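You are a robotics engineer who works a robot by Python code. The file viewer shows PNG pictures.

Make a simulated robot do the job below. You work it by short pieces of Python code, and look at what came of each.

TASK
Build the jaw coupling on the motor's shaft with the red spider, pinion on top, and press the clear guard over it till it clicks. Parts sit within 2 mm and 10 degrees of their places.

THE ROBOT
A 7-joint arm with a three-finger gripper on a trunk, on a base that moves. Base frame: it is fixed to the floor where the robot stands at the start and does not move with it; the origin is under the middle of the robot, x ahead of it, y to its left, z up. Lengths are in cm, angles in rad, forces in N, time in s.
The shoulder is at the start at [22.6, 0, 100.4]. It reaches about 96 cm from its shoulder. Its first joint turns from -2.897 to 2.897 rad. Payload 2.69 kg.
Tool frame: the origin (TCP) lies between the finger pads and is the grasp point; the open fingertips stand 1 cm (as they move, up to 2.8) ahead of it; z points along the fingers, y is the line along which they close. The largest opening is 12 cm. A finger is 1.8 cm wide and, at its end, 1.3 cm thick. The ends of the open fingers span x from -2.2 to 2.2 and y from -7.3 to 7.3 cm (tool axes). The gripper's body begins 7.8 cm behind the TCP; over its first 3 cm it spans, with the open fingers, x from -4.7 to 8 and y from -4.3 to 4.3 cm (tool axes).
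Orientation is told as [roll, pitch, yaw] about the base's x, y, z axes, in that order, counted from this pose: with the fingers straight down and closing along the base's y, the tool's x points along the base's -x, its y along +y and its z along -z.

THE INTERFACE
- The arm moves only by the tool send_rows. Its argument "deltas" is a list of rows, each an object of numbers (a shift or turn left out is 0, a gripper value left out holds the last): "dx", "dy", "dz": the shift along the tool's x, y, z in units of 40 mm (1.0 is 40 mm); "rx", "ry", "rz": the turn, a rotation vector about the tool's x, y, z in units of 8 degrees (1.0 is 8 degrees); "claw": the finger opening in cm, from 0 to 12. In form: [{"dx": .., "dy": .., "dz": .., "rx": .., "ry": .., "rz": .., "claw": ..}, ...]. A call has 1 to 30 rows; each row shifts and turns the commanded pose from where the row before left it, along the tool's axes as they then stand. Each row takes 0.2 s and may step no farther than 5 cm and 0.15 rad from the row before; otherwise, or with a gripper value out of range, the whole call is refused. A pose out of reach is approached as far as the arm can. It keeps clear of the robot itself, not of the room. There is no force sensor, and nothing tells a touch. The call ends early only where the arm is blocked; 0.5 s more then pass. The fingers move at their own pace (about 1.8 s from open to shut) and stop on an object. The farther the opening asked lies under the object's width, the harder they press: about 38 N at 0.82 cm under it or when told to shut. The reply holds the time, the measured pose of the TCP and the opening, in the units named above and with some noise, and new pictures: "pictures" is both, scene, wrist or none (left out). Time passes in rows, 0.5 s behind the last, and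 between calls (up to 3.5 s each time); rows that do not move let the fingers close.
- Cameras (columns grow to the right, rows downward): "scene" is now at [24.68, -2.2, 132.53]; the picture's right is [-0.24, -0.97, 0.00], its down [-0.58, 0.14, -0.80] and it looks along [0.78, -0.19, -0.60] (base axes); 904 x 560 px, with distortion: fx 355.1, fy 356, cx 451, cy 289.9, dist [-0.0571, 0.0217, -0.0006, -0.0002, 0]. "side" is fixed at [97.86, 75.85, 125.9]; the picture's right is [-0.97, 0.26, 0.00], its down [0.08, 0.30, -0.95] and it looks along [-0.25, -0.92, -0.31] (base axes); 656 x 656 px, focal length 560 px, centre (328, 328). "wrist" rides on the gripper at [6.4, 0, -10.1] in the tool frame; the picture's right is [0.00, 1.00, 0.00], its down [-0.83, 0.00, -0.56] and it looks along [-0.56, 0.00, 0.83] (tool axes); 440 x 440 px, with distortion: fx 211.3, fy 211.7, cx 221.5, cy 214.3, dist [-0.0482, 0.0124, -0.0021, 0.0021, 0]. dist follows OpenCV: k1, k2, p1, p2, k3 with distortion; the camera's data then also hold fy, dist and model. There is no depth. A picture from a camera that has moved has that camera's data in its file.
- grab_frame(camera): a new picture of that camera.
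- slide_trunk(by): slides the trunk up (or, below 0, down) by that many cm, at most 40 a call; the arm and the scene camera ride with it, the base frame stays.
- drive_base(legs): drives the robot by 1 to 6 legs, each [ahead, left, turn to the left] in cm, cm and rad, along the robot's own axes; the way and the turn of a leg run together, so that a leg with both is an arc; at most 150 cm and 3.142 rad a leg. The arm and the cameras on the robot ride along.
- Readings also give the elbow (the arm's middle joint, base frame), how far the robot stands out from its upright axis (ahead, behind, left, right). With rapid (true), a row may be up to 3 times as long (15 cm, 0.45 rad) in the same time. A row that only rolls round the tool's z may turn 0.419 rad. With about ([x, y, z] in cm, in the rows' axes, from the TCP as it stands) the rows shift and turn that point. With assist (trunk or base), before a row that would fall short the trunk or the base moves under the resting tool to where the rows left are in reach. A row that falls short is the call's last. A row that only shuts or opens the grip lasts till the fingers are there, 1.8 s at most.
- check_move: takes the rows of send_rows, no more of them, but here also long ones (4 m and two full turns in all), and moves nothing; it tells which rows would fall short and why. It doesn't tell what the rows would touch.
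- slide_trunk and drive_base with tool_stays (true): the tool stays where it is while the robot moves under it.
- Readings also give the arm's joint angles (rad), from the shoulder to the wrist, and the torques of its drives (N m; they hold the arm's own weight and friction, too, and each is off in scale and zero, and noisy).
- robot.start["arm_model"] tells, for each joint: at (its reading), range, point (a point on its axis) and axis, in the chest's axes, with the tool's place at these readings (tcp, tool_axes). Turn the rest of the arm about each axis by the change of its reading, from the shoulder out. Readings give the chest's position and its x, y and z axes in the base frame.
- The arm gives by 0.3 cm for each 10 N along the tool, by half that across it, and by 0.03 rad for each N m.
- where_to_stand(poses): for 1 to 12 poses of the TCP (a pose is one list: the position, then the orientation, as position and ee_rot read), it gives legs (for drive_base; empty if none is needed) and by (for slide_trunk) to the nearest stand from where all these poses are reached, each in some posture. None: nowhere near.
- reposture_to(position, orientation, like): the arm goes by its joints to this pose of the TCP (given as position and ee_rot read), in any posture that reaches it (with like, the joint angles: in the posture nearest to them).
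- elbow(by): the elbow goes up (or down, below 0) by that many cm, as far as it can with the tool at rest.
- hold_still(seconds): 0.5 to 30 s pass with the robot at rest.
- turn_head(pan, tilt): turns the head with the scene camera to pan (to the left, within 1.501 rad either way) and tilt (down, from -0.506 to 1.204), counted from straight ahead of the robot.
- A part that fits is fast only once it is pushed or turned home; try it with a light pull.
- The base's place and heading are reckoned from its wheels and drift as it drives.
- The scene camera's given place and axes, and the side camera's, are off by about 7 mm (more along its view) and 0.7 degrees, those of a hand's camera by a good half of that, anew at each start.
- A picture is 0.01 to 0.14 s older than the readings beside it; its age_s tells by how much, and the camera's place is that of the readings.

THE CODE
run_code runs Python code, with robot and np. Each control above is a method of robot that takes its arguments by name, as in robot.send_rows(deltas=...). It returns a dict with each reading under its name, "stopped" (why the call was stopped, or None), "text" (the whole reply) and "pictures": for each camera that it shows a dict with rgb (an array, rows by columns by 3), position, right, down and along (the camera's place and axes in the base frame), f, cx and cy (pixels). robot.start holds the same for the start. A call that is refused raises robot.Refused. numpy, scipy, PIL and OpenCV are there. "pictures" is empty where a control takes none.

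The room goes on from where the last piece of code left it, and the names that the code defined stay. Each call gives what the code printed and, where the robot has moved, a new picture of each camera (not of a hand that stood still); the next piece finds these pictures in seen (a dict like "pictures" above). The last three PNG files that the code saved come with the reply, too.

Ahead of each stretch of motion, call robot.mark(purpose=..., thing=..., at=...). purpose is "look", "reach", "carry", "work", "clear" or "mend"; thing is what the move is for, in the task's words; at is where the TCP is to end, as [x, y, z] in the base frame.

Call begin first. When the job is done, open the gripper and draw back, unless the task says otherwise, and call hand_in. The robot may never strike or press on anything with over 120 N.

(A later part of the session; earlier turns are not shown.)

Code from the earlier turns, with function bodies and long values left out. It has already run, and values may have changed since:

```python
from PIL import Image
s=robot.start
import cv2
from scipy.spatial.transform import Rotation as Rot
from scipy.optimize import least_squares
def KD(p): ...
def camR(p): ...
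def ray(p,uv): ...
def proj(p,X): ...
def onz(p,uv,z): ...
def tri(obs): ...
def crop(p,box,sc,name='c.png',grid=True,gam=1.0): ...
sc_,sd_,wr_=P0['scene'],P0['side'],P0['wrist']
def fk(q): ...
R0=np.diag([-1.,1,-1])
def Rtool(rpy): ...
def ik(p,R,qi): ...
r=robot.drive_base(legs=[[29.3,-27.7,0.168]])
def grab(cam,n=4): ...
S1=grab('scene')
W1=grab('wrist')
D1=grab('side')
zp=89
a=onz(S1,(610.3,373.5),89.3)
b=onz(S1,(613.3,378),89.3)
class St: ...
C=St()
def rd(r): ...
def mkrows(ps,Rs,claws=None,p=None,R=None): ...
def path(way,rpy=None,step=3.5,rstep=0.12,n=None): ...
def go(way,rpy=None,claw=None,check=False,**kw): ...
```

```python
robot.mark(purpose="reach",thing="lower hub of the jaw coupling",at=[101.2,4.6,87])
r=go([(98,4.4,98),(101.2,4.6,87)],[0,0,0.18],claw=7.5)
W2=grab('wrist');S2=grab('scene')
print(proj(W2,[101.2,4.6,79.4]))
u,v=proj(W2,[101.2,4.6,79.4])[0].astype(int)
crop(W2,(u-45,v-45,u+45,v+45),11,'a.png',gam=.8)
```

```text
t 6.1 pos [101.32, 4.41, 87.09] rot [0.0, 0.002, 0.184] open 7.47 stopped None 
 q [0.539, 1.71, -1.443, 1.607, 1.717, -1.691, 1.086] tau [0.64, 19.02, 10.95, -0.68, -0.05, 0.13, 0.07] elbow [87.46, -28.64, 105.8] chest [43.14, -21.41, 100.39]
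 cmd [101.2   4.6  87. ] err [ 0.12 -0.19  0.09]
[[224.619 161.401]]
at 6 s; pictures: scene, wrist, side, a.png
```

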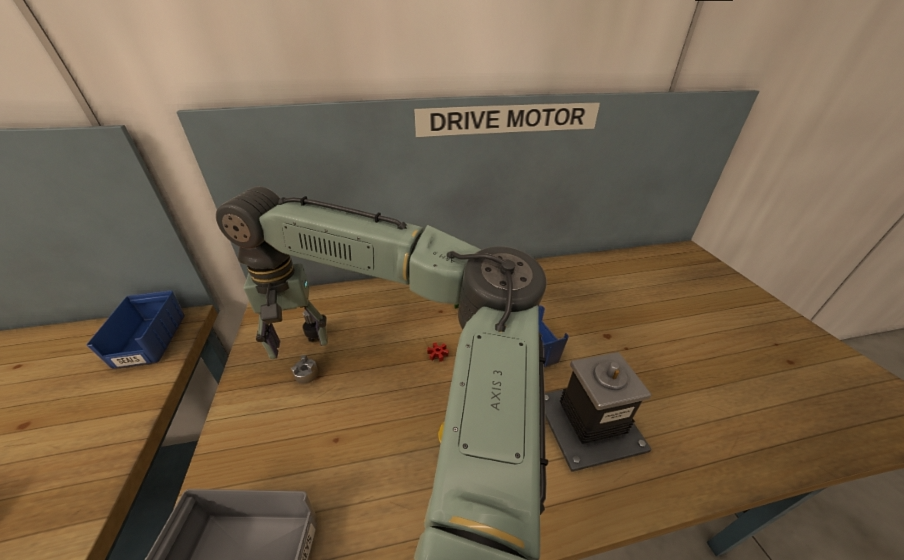

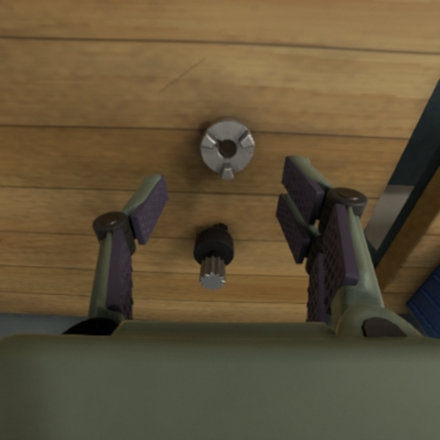

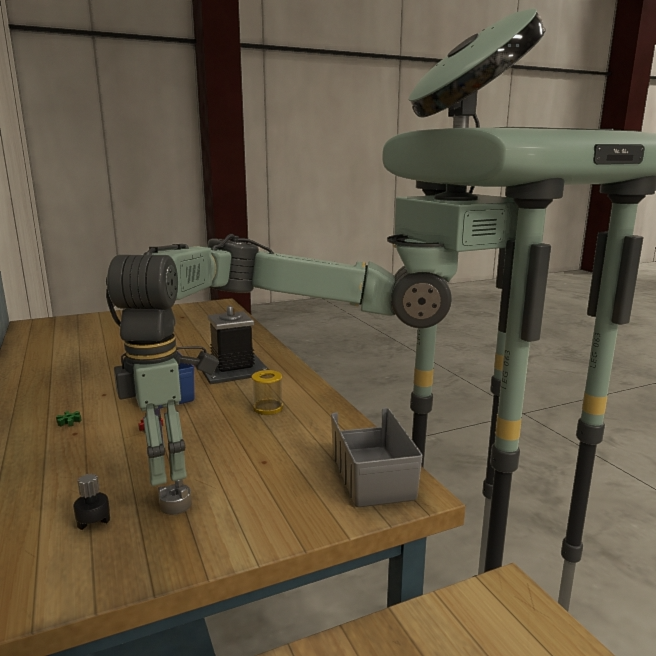

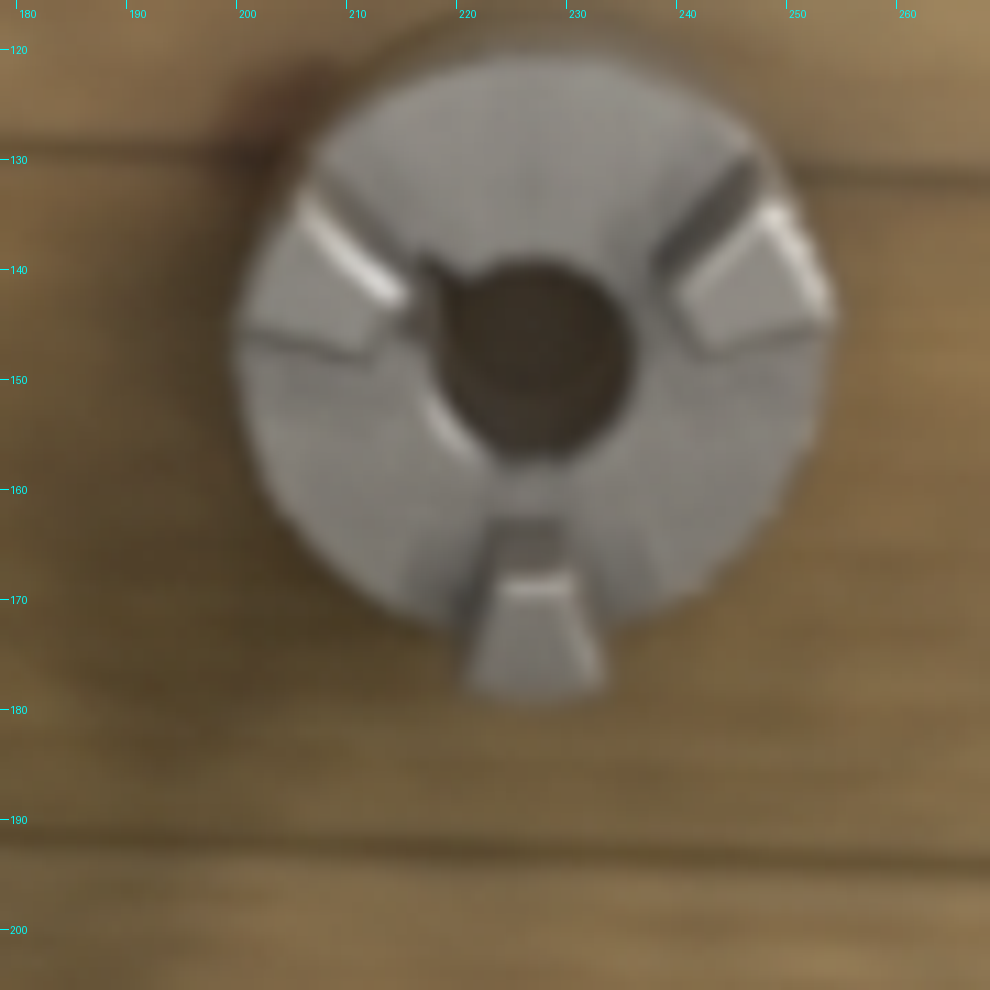

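```python
from PIL import ImageDraw
def ortho(p,c,z,half=3.,res=800,gam=1.,interp=cv2.INTER_CUBIC):
    # top view: base +x up, +y left
    g=(np.arange(res)+.5)/res*2*half-half
    X=c[0]-g[:,None]+0*g[None,:];Y=c[1]-g[None,:]+0*g[:,None]
    P=np.stack([X,Y,np.full_like(X,z)],-1).reshape(-1,3)
    uv=fproj(p,P).reshape(res,res,2).astype(np.float32)
    im=cv2.remap(p['rgb'],uv[...,0],uv[...,1],interp)
    if gam!=1: im=(255*(im/255.)**gam).astype(np.uint8)
    return im
def fproj(p,X):
    K,D=KD(p); Xc=(np.atleast_2d(X)-np.array(p['position']))@camR(p)
    x=Xc[:,0]/Xc[:,2];y=Xc[:,1]/Xc[:,2];r2=x*x+y*y;k=1+D[0]*r2+D[1]*r2*r2+D[4]*r2**3
    xd=x*k+2*D[2]*x*y+D[3]*(r2+2*x*x);yd=y*k+D[2]*(r2+2*y*y)+2*D[3]*x*y
    return np.stack([K[0,0]*xd+K[0,2],K[1,1]*yd+K[1,2]],-1)
def showo(p,c,z,half=3.,res=800,gam=1.,name='a.png',st=0.5,circ=(),rays=()):
    im=Image.fromarray(ortho(p,c,z,half,res,gam));d=ImageDraw.Draw(im);k=res/2/half
    for x in np.arange(np.ceil((c[0]-half)/st)*st,c[0]+half,st):
        Y=res/2-(x-c[0])*k;d.line([0,Y,8,Y],fill=(0,255,255));d.text((10,Y-5),f'{x:.1f}',fill=(0,255,255))
    for y in np.arange(np.ceil((c[1]-half)/st)*st,c[1]+half,st):
        X=res/2-(y-c[1])*k;d.line([X,0,X,8],fill=(0,255,255));d.text((X-8,10),f'{y:.1f}',fill=(0,255,255))
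    for rr in circ: d.ellipse([res/2-rr*k,res/2-rr*k,res/2+rr*k,res/2+rr*k],outline=(0,255,0))
    for a in rays: d.line([res/2,res/2,res/2-np.sin(np.radians(a))*res,res/2-np.cos(np.radians(a))*res],fill=(255,255,0))
    if name: im.save(name)
    return im
print(tri([(W1,(207,232.7)),(W2,(227,148.3))]))
print('knot',tri([(W1,(198,224.3)),(W2,(203.5,129))]))
print('pin top',tri([(W1,(202.2,278)),(W2,(212.5,281.5))]))
print(W2['position'],W2['along'],W2['right'],C.mp+C.mR@np.array([6.4,0,-10.1]))
crop(W2,(180,210,250,300),11,'b.png',gam=.6)
c=onz(W2,(227,148.3),79.4);print(c)
showo(W2,c,79.4,circ=(0.75,2.2),rays=(10.5,130.5,250.5))
```

```text
(array([99.866,  4.619, 80.038]), [0.1, 0.1])
knot (array([99.105,  2.322, 78.325]), [0.02, 0.02])
pin top (array([112.135,   5.512,  83.492]), [0.01, 0.01])
[94.98  3.14 97.32] [ 0.544  0.104 -0.832] [-0.189  0.982 -0.001] [95.048  3.243 97.203]
[100.04    4.571  79.4  ]
at 6 s; pictures: b.png, a.png
```

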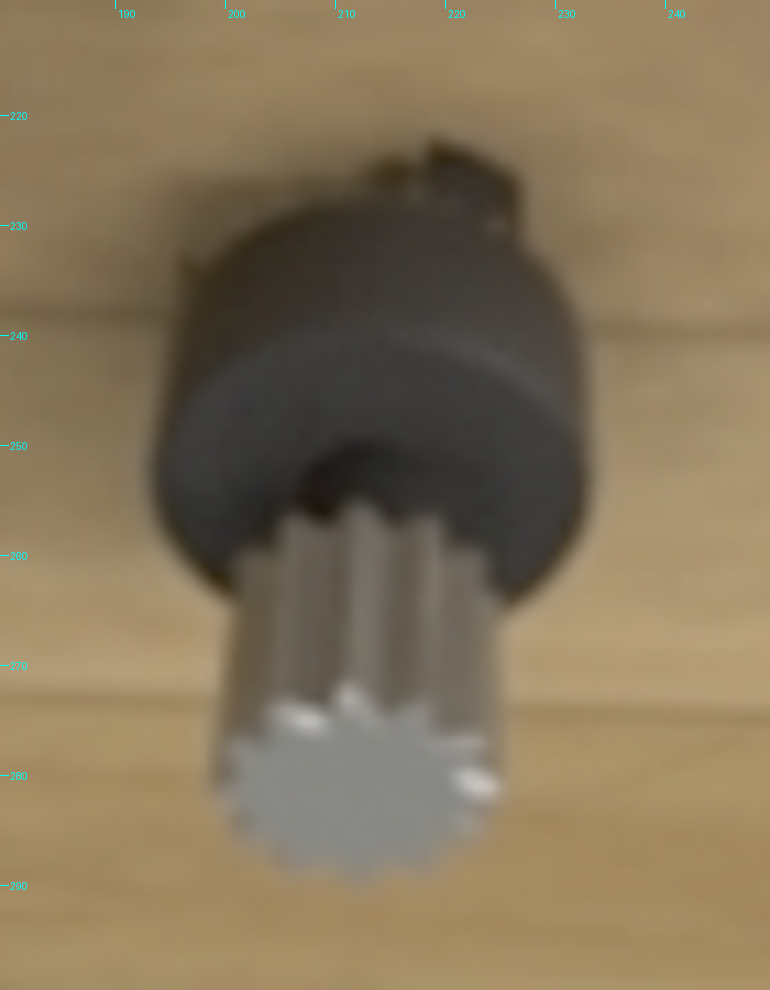

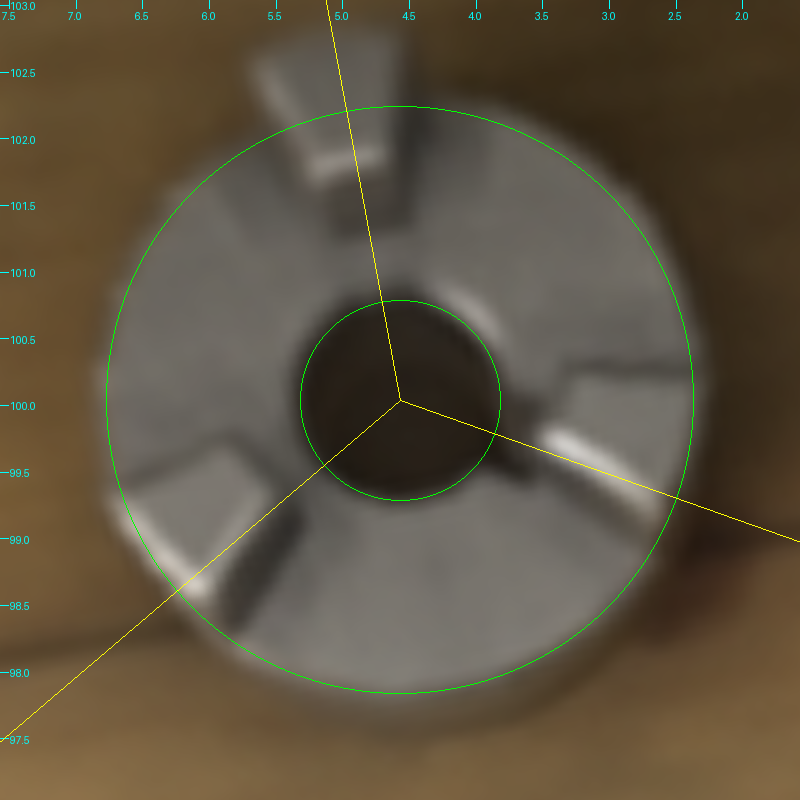

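```python
D2=grab('side')
a=crop(W2,(120,140,330,270),5.5,'a.png',gam=.7)
b=crop(W1,(60,150,380,300),3.6,'b.png',gam=.7)
crop(D2,(130,430,210,525),11,'c.png',gam=.8)
```

```text
at 6 s; pictures: a.png, b.png, c.png
```

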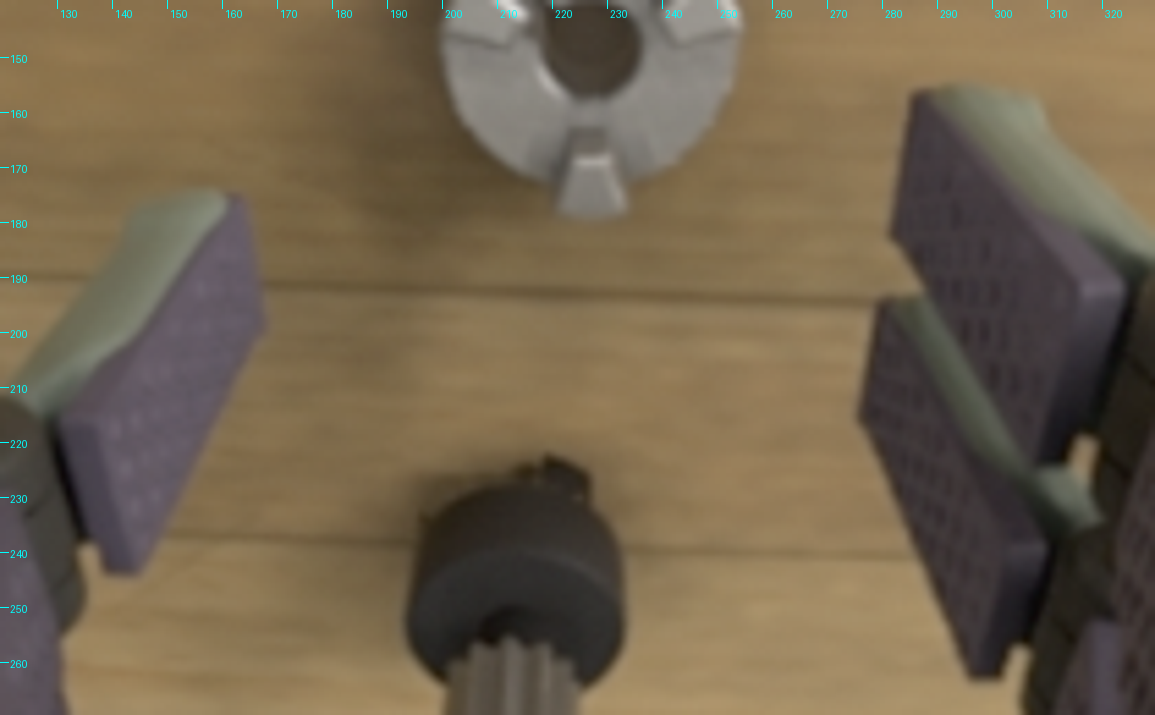

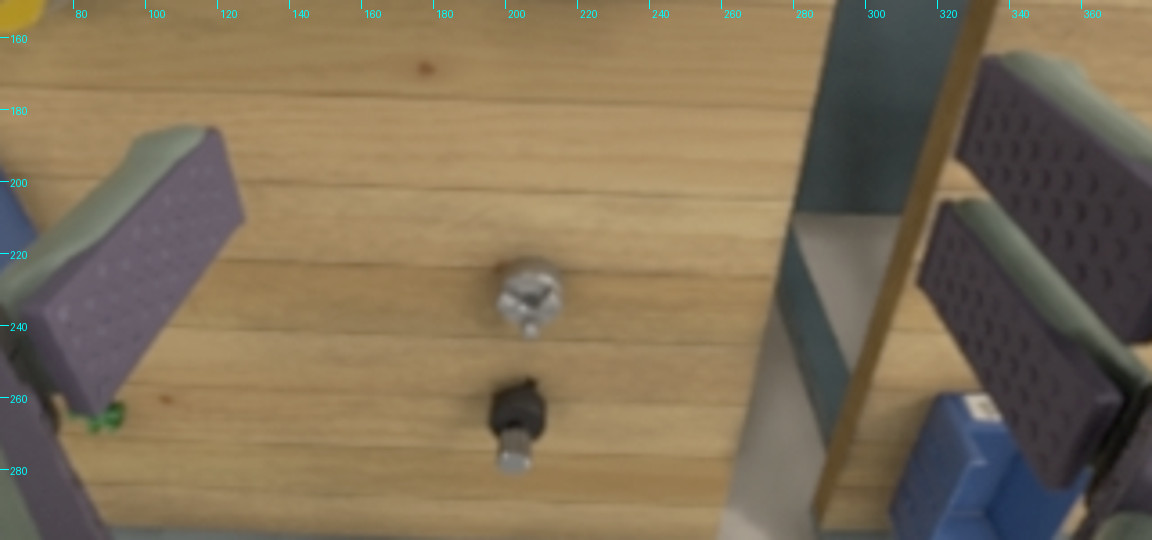

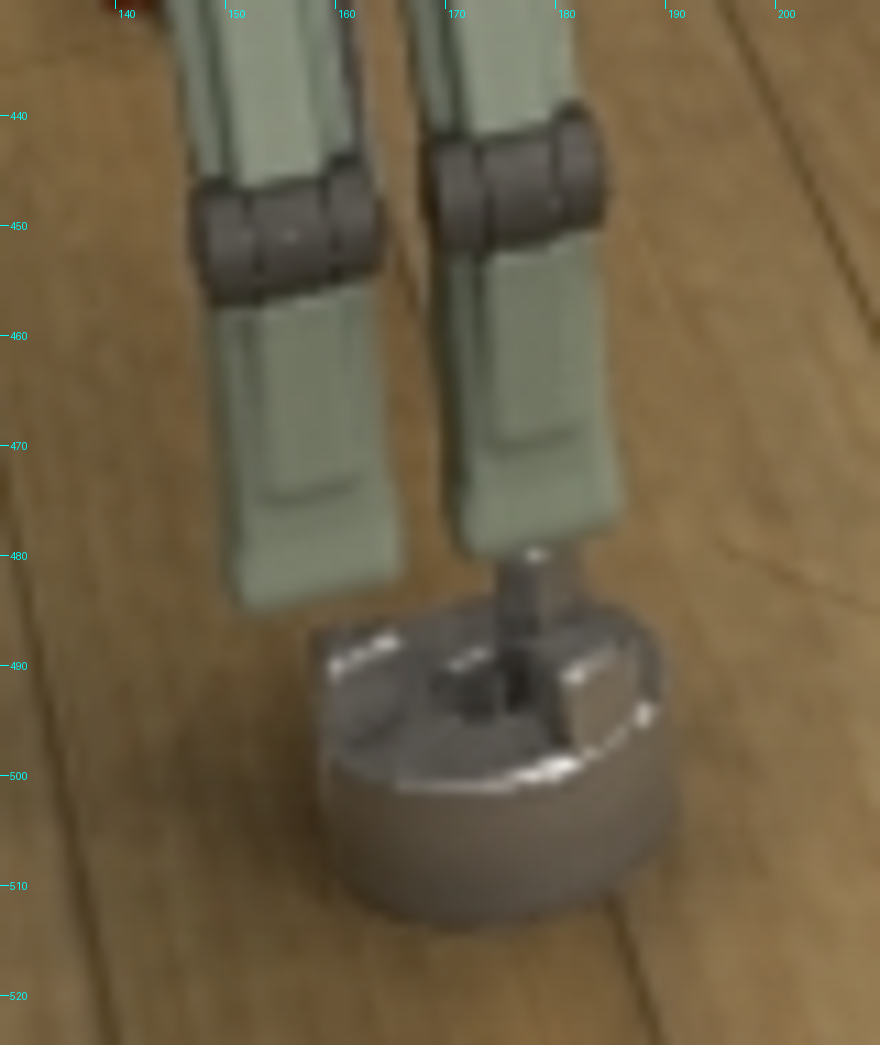

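```python
# nominal camera in tool frame
Rc0=np.array([[0,1,0],[-0.83,0,-0.56],[-0.56,0,0.83]]).T
a_=np.arctan2(0.5566,0.8308); print(np.degrees(a_))
Rt=Rtool(s['ee_rot']); print(Rt.T@camR(wr_), Rt.T@(wr_['position']-np.array(s['position'])))
def readn(n=6):
    rs=[robot.grab_frame(camera='wrist') for i in range(n)]
    return rs
rs=readn(8)
for x in rs:
    p=x['pictures']['wrist'];Rt=Rtool(x['ee_rot'])
    print(x.get('position'),x.get('ee_rot'),x.get('opening'),p['position'],Rt.T@(p['position']-np.array(x['position'])),Rt.T@p['along'],Rt.T@p['right'])
```

```text
33.82037165899635
[[ 0.003 -0.83  -0.557]
 [ 1.     0.002  0.003]
 [-0.002 -0.557  0.83 ]] [  6.52   -0.014 -10.113]
Traceback (most recent call last):
  File "code11", line 11, in <module>
    p=x['pictures']['wrist'];Rt=Rtool(x['ee_rot'])
                                      ~^^^^^^^^^^
KeyError: 'ee_rot'
at 6 s; pictures: none, as the robot has not moved
```

```python
print(rs[0].keys(), rs[0]['text'])
for x in rs:
    p=x['pictures']['wrist'];print(p['position'],p['along'].tolist(),p['right'].tolist(), p['rgb'].astype(float).std(), np.abs(p['rgb'].astype(float)-rs[0]['pictures']['wrist']['rgb']).mean())
p=r['pictures']; print(p.keys())
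print(seen['wrist']['position'] if 'wrist' in seen else seen.keys())
```

```text
dict_keys(['stopped', 'text', 'taken', 'pictures']) taken
[94.98  3.14 97.32] [0.5443, 0.1042, -0.8323] [-0.1891, 0.9819, -0.0007] 33.04549003647895 0.0
[94.98  3.14 97.32] [0.5443, 0.1042, -0.8323] [-0.1891, 0.9819, -0.0007] 31.906418190487678 3.3026532369146007
[94.98  3.14 97.32] [0.5443, 0.1042, -0.8323] [-0.1891, 0.9819, -0.0007] 34.40986875022533 3.9605578512396695
[94.98  3.14 97.32] [0.5443, 0.1042, -0.8323] [-0.1891, 0.9819, -0.0007] 32.09534854820352 2.7642097107438017
[94.98  3.14 97.32] [0.5443, 0.1042, -0.8323] [-0.1891, 0.9819, -0.0007] 33.26480184784343 1.0056800964187327
[94.98  3.14 97.32] [0.5443, 0.1042, -0.8323] [-0.1891, 0.9819, -0.0007] 33.64331827131507 1.8280303030303031
[94.98  3.14 97.32] [0.5443, 0.1042, -0.8323] [-0.1891, 0.9819, -0.0007] 34.38251468210022 3.8936794077134986
[94.98  3.14 97.32] [0.5443, 0.1042, -0.8323] [-0.1891, 0.9819, -0.0007] 32.923822405777514 0.8880457988980717
dict_keys([])
[94.98  3.14 97.32]
at 6 s; pictures: none, as the robot has not moved
```

```python
an=np.radians(33.82)
Rc0=np.array([[0,1,0],[-np.cos(an),0,-np.sin(an)],[-np.sin(an),0,np.cos(an)]]).T
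t0=np.array([6.45,0,-10.13])
def toolcam(x):
    R=Rot.from_rotvec(x[3:6]).as_matrix()@Rc0
    p={k:W2[k] for k in('f','fy','cx','cy','dist')};p['position']=t0+x[:3];p['right'],p['down'],p['along']=R.T;return p
FO=[(7.47,[(0.9,-1,163.7,175.3),(-0.9,-1,168,199),(2.2,1,285.2,156.5),(.4,1,281.3,182.5),(-.4,1,279,194),(-2.2,1,275.5,215.5)]),
    (12,[(0.9,-1,120,185),(-0.9,-1,127.5,210.5),(2.2,1,332.3,165.5),(.4,1,325,193),(-.4,1,321.5,206),(-2.2,1,314.5,228.5)])]
def fres(x):
    p=toolcam(x);o=[]
    for i,(op,L) in enumerate(FO):
        for a,sg,u,v in L: o+=list((fproj(p,np.array([a,sg*op/2,x[6+i]]))[0]-[u,v])/0.7)
    return np.r_[o,x[:3]/0.3,x[3:6]/0.006,(x[7]-1.0)/0.1]
f=least_squares(fres,np.r_[np.zeros(6),2.2,1]);print(f.x,f.fun, np.sqrt(np.diag(np.linalg.inv(f.jac.T@f.jac))))
for W,rr in((wr_,s),(W2,C.r)):
    Rt=Rtool(rr['ee_rot']);print(Rot.from_matrix(Rt.T@camR(W)@Rc0.T).as_rotvec(),Rt.T@(W['position']-np.array(rr['position'])))
a=ortho(W1,(102,2),78,18,700);b=ortho(W2,(102,2),78,18,700)
Image.fromarray(np.hstack([a,b])).save('a.png')
```

```text
[-0.162 -0.067  0.124  0.004 -0.001 -0.004  2.436  0.986] [ 0.845 -0.391  0.138  1.006  0.61  -1.55  -0.565  0.47  -0.006 -0.288 -0.61   0.904  0.202  0.133  0.098  0.845  1.59  -1.266 -0.698  1.162 -0.79
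 -0.894 -1.169  0.275 -0.539 -0.223  0.414  0.749 -0.188 -0.684 -0.138] [0.064 0.083 0.103 0.005 0.005 0.003 0.107 0.095]
[-0.002 -0.001 -0.003] [  6.52   -0.014 -10.113]
[ 0.001  0.001 -0.006] [  6.486  -0.089 -10.217]
at 6 s; pictures: a.png
```

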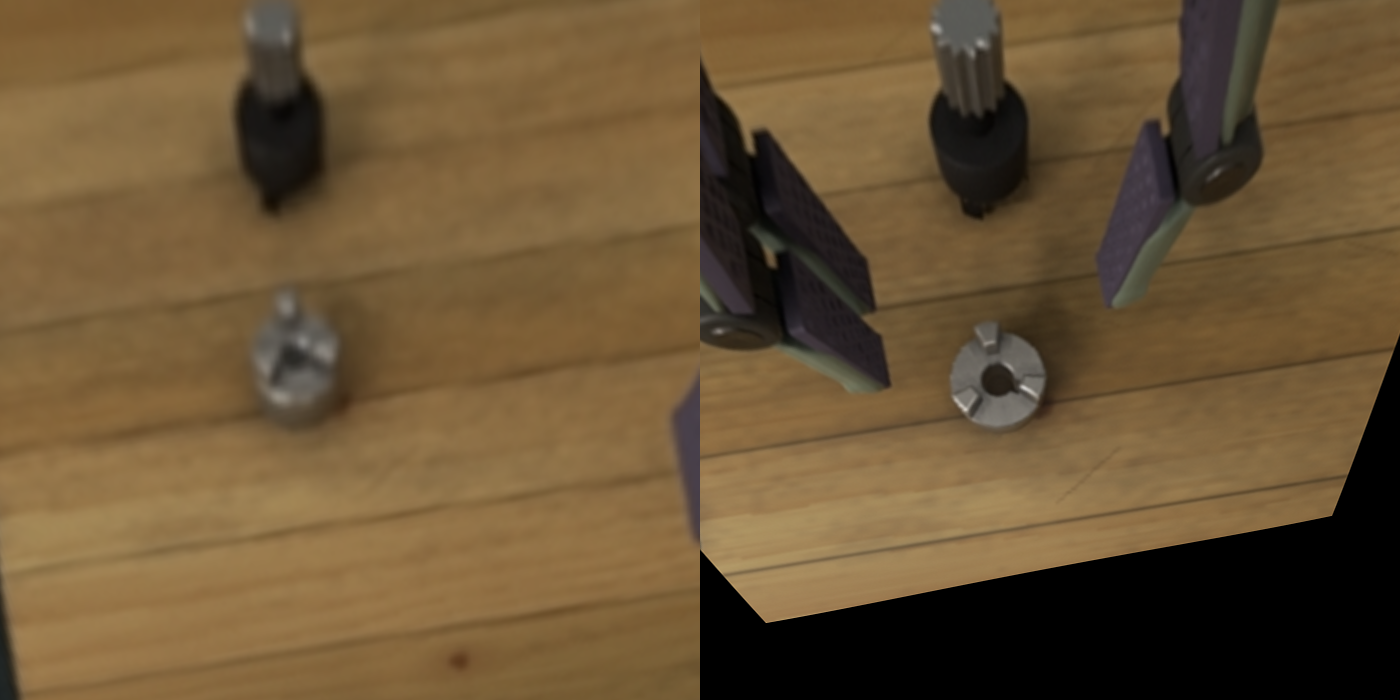

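```python
CAL=f.x[:6].copy()
def wc(p,x=None):
    """wrist picture with the refined mount"""
    x=CAL if x is None else x
    Rt=camR(p)@Rc0.T; pt=np.array(p['position'])-Rt@t0
    q=dict(p);R=Rt@Rot.from_rotvec(x[3:6]).as_matrix()@Rc0
    q['position']=pt+Rt@(t0+x[:3]);q['right'],q['down'],q['along']=R.T;q['Rt']=Rt;q['pt']=pt;return q
w2=wc(W2);w1=wc(W1)
print(w2['pt'],C.mp)
tip=[w2['pt']+w2['Rt']@np.array([a,5.0,2.44]) for a in(-2.2,-.4,.4,2.2)]
print(fproj(D2,np.array(tip)))
print(tri([(w1,(207,232.7)),(w2,(227,148.3))]),tri([(w1,(198,224.3)),(w2,(203.5,129))]))
for z in (77,77.5,78,78.5,79,79.5,80,80.5): 
    c=onz(w2,(227,148.3),z+2.0); print(z,c,fproj(D2,np.array([[c[0],c[1]+2.2,z],[c[0],c[1]+2.2,z+2],[c[0]+2.2,c[1],z+2],[c[0]-2.2,c[1],z+2]])).ravel())
```

```text
[101.287   4.347  87.172] [101.32   4.41  87.09]
[[159.672 482.951]
 [173.794 479.468]
 [179.978 477.943]
 [193.688 474.562]]
(array([100.023,   4.532,  80.064]), [0.11, 0.11]) (array([99.285,  2.237, 78.356]), [0.02, 0.02])
77 [100.32    4.503  79.   ] [181.354 517.003 180.193 504.717 163.797 498.038 195.803 493.248]
77.5 [100.178   4.465  79.5  ] [182.113 513.618 180.956 501.292 164.529 494.67  196.558 489.921]
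78 [100.036   4.426  80.   ] [182.873 510.225 181.72  497.86  165.262 491.295 197.314 486.587]
78.5 [99.894  4.388 80.5  ] [183.634 506.826 182.487 494.42  165.997 487.913 198.072 483.247]
79 [99.752  4.35  81.   ] [184.397 503.419 183.255 490.972 166.733 484.524 198.831 479.899]
79.5 [99.61   4.311 81.5  ] [185.162 500.005 184.024 487.518 167.471 481.127 199.592 476.545]
80 [99.468  4.273 82.   ] [185.928 496.583 184.796 484.056 168.21  477.724 200.355 473.184]
80.5 [99.326  4.234 82.5  ] [186.697 493.155 185.569 480.586 168.951 474.313 201.119 469.815]
at 6 s; pictures: none, as the robot has not moved
```

```python
LOG=[]
def sync(n=4):
    W=grab('wrist',n); w=wc(W); LOG.append((W,C.r))
    C.p=w['pt'].copy(); C.R=w['Rt'].copy()
    print(' cam-derived',C.p,Rot.from_matrix(C.R@R0).as_euler('xyz'))
    return W,w
C.p=(w2['pt']+C.mp)/2
robot.mark(purpose="reach",thing="lower hub of the jaw coupling",at=[100.05,4.43,81.3])
r=go([(100.05,4.43,84),(100.05,4.43,81.3)],[0,0,0.18],claw=6.2,step=2)
W3=grab('wrist');w3=wc(W3);D3=grab('side');print(w3['pt'],Rot.from_matrix(w3['Rt']@R0).as_euler('xyz'))
showo(w3,(100.05,4.43),80,circ=(0.75,2.2),rays=(10.5,130.5,250.5))
crop(D3,(130,450,220,540),10,'c.png',gam=.8)
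```

```text
t 7.4 pos [99.89, 4.57, 81.25] rot [-0.001, 0.001, 0.181] open 6.22 stopped None 
 q [0.559, 1.637, -1.518, 1.688, 1.644, -1.614, 1.138] tau [0.57, 18.73, 11.65, -0.35, 0.14, 0.05, 0.07] elbow [87.46, -29.48, 103.08] chest [43.13, -21.42, 100.39]
 cmd [100.05   4.43  81.3 ] err [-0.16  0.14 -0.05]
[99.854  4.456 81.299] [-0.     0.002  0.184]
at 7 s; pictures: scene, wrist, side, a.png, c.png
```

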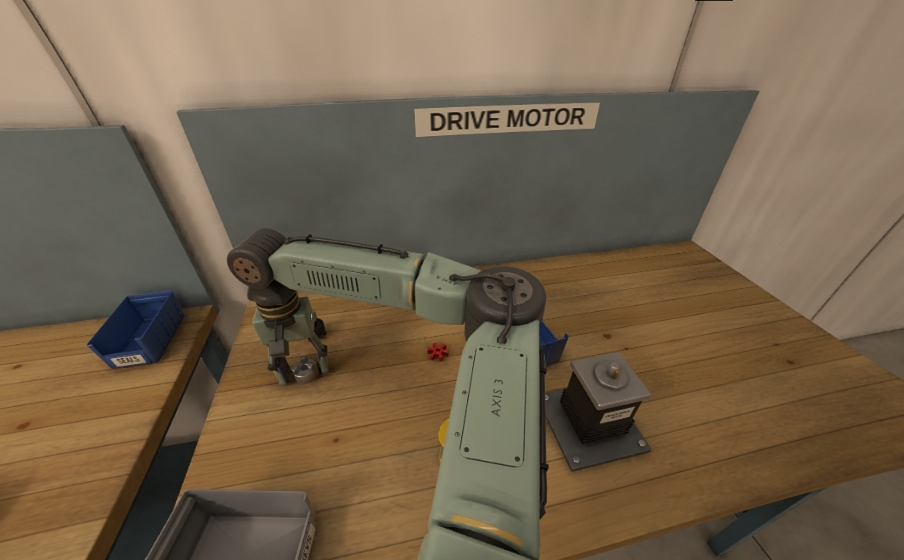

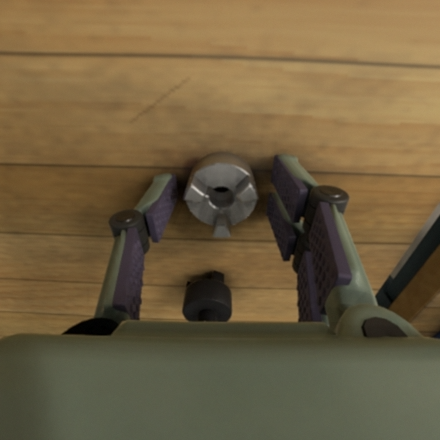

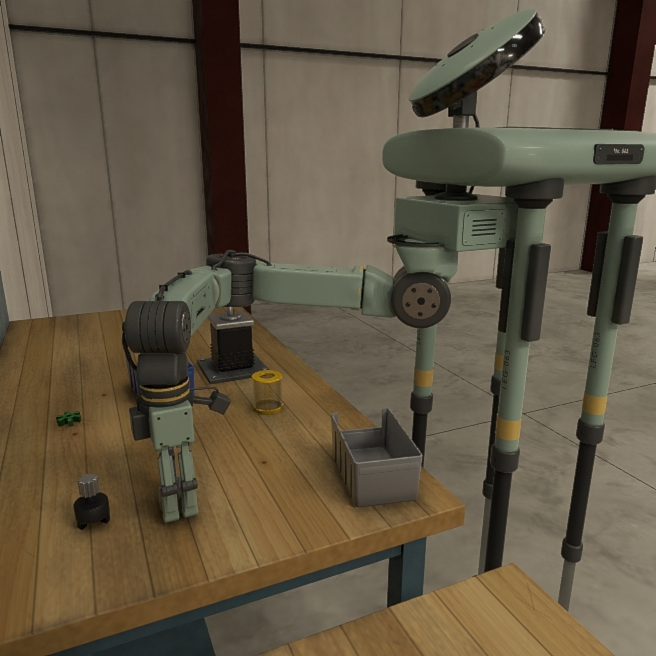

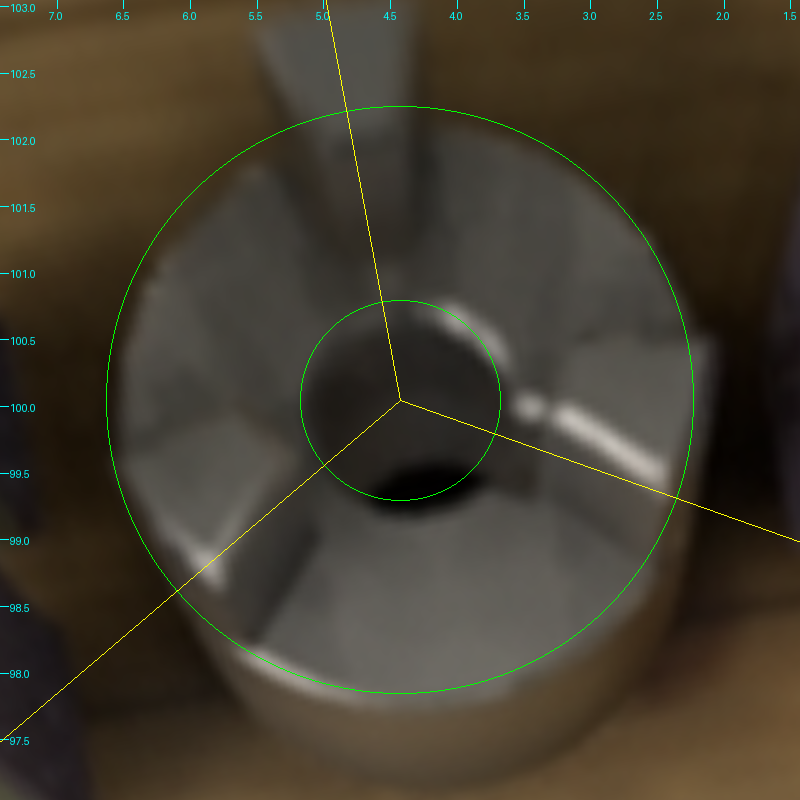

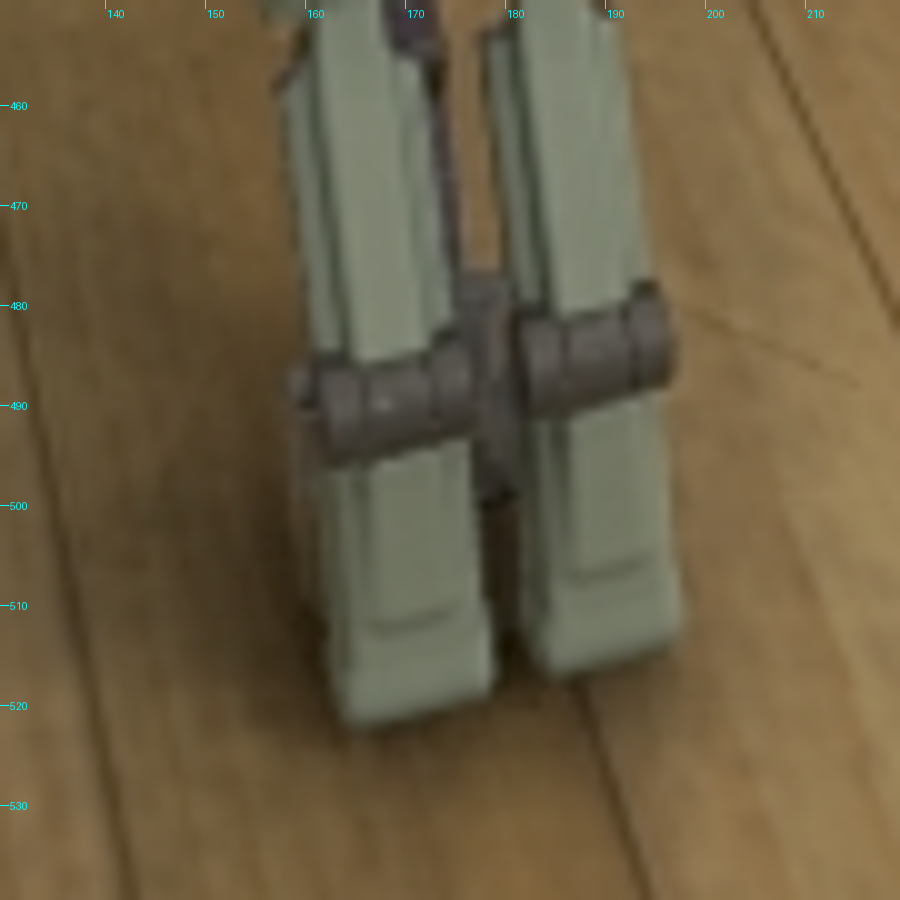

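```python
r=robot.send_rows(deltas=[dict(claw=3.3)]);rd(r)
W4=grab('wrist');w4=wc(W4);print(w4['pt'],Rot.from_matrix(w4['Rt']@R0).as_euler('xyz'))
crop(W4,(165,135,285,255),8,'a.png',gam=.7)
```

```text
t 8.3 pos [100.03, 4.64, 81.2] rot [-0.001, 0.002, 0.181] open 4.32 stopped None 
 q [0.557, 1.637, -1.518, 1.684, 1.644, -1.616, 1.134] tau [-0.2, 18.63, 11.13, -0.28, 0.12, 0.07, 0.09] elbow [87.7, -29.55, 102.76] chest [43.13, -21.41, 100.39]
[100.003   4.596  81.295] [-0.001  0.001  0.185]
at 8 s; pictures: scene, wrist, side, a.png
```

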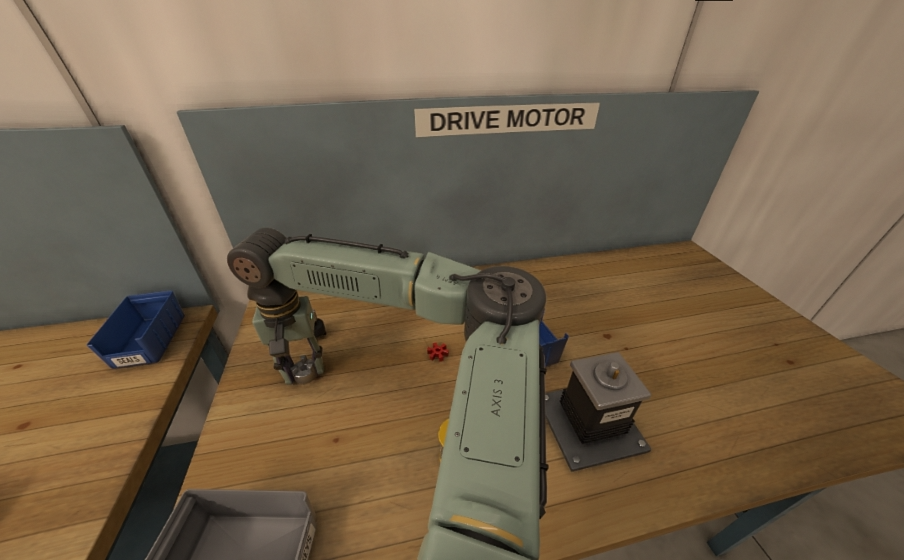

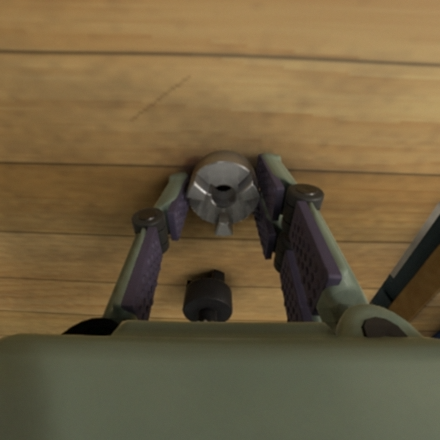

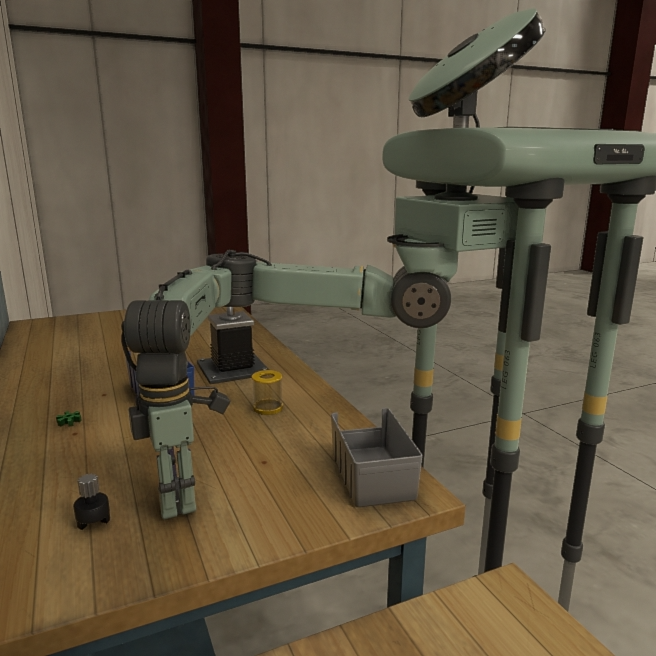

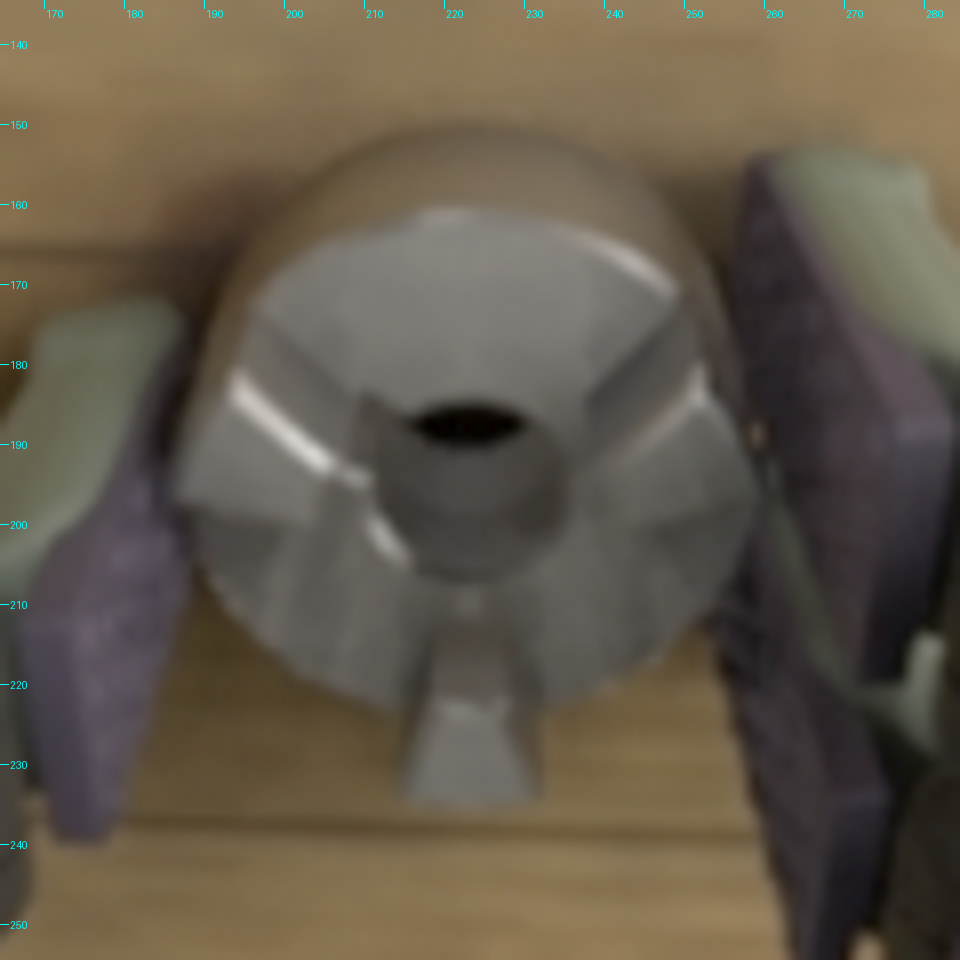

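```python
robot.mark(purpose="carry",thing="lower hub onto the motor's shaft",at=[94,-42.5,101])
way=[(100.05,4.43,92),(99,-8,101),(97,-32,102),(94,-42.5,101)]
yaw=0.18-np.radians(63)
go(way,[0,0,yaw],check=True)
r=go(way,[0,0,yaw])
W5=grab('wrist');w5=wc(W5);print(w5['pt'],Rot.from_matrix(w5['Rt']@R0).as_euler('xyz'))
Image.fromarray(W5['rgb']).resize((1100,1100),Image.BICUBIC).save('a.png')
```

```text
22 every row is in reach
t 13.2 pos [93.87, -42.14, 100.9] rot [0.001, 0.0, -0.916] open 3.27 stopped None 
 q [1.606, 1.883, -1.21, 1.714, 1.946, -1.862, 1.323] tau [-0.24, 16.81, 9.81, -2.52, 0.02, -0.02, 0.08] elbow [61.16, -52.34, 112.74] chest [43.0, -21.37, 100.53]
 cmd [ 94.  -42.5 101. ] err [-0.13  0.36 -0.1 ]
[ 93.854 -42.118 100.901] [ 0.002 -0.    -0.913]
at 13 s; pictures: scene, wrist, side, a.png
```

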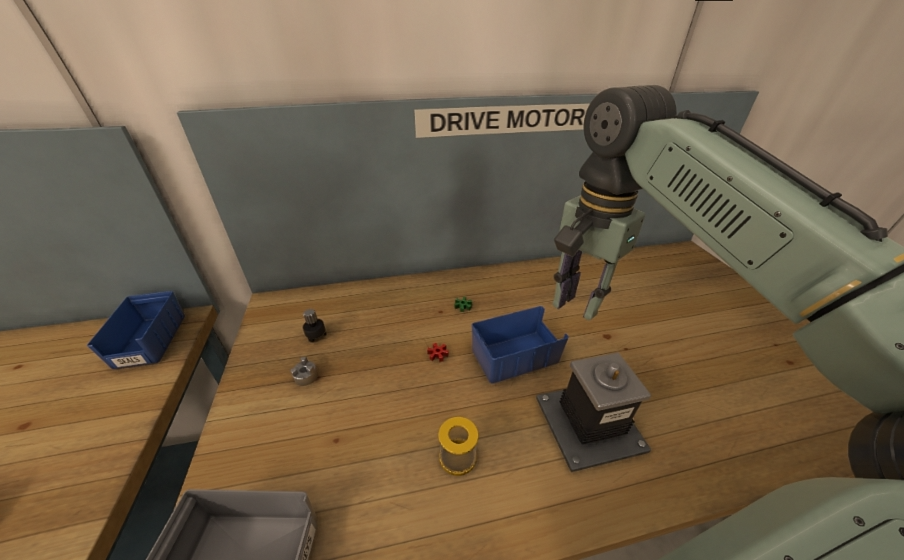

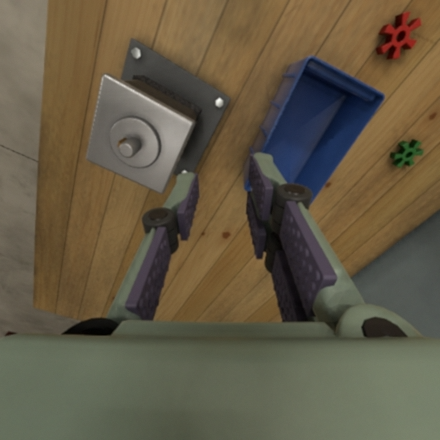

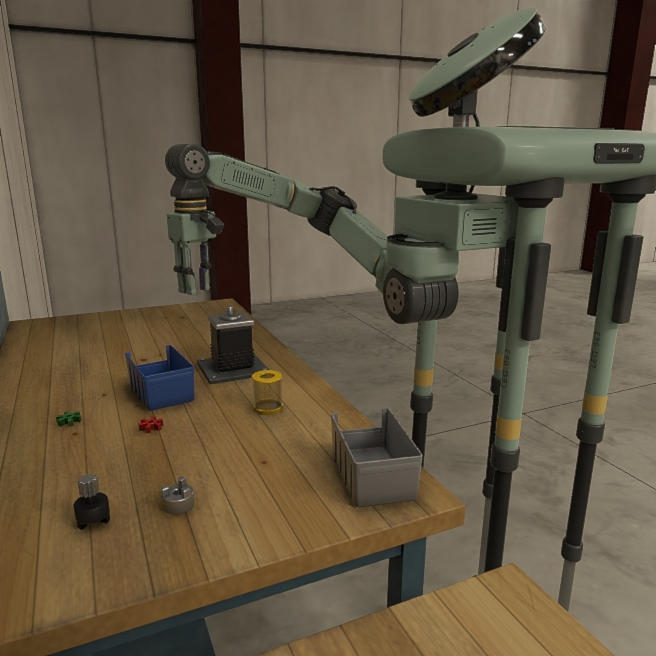

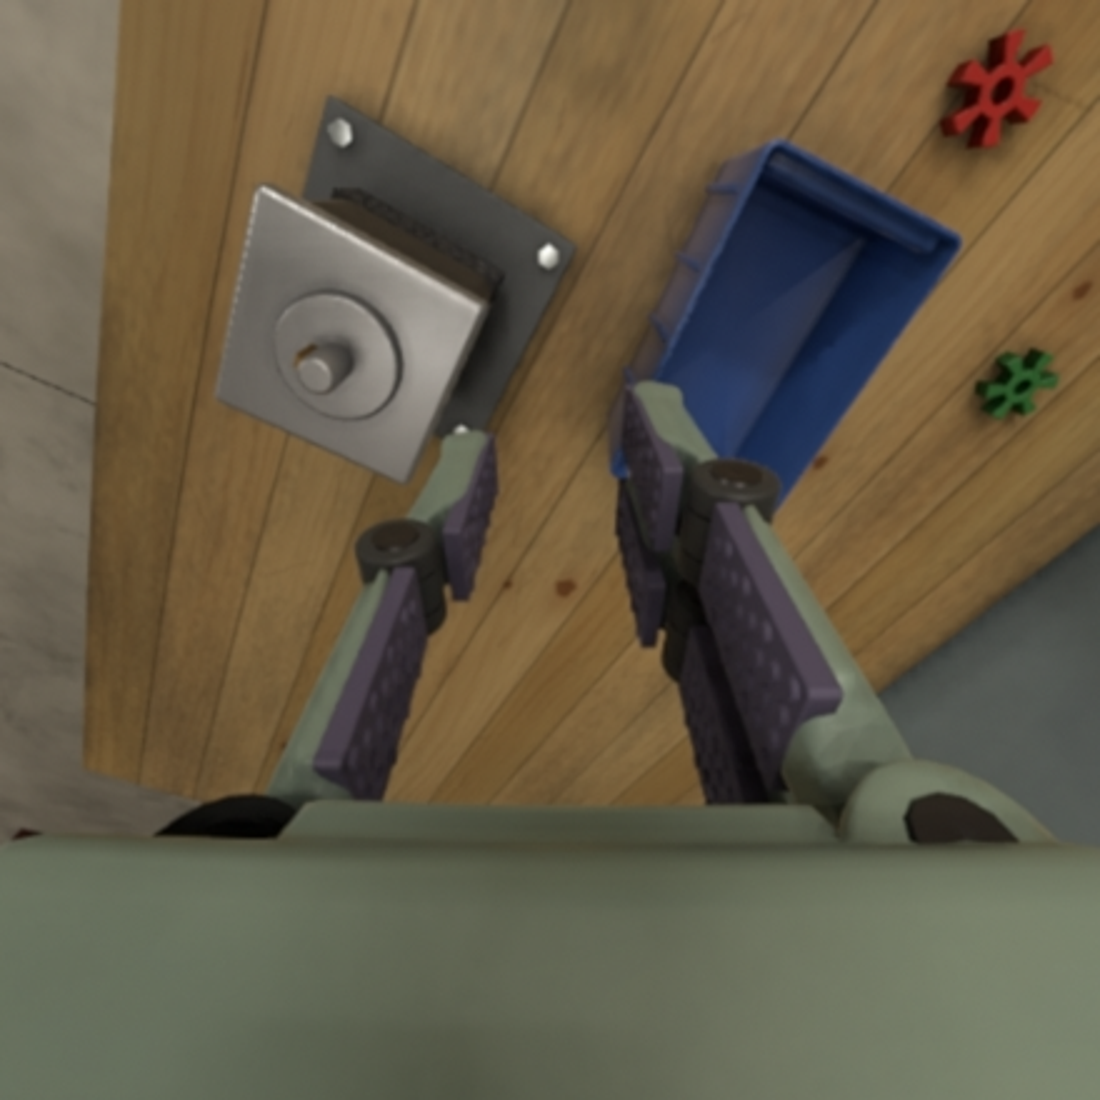

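```python
S5=grab('scene');D5=grab('side')
a=crop(D1,(150,465,205,525),9,None,gam=.8);b=crop(D5,(150,465,205,525),9,None,gam=.8)
c=crop(S1,(285,350,325,390),12.4,None,gam=.8);d=crop(S5,(285,350,325,390),12.4,None,gam=.8)
im=Image.new('RGB',(1000,1040));im.paste(a,(0,0));im.paste(b,(500,0));im.paste(c,(0,540));im.paste(d,(500,540));im.save('a.png')
crop(W5,(80,65,205,200),8,'b.png',gam=.9)
a=crop(W3,(160,140,290,250),6,None,gam=.55);b=crop(W4,(160,140,290,250),6,None,gam=.55)
im=Image.new('RGB',(1560,660));im.paste(a,(0,0));im.paste(b,(780,0));im.save('c.png')
```

```text
at 13 s; pictures: a.png, b.png, c.png
```

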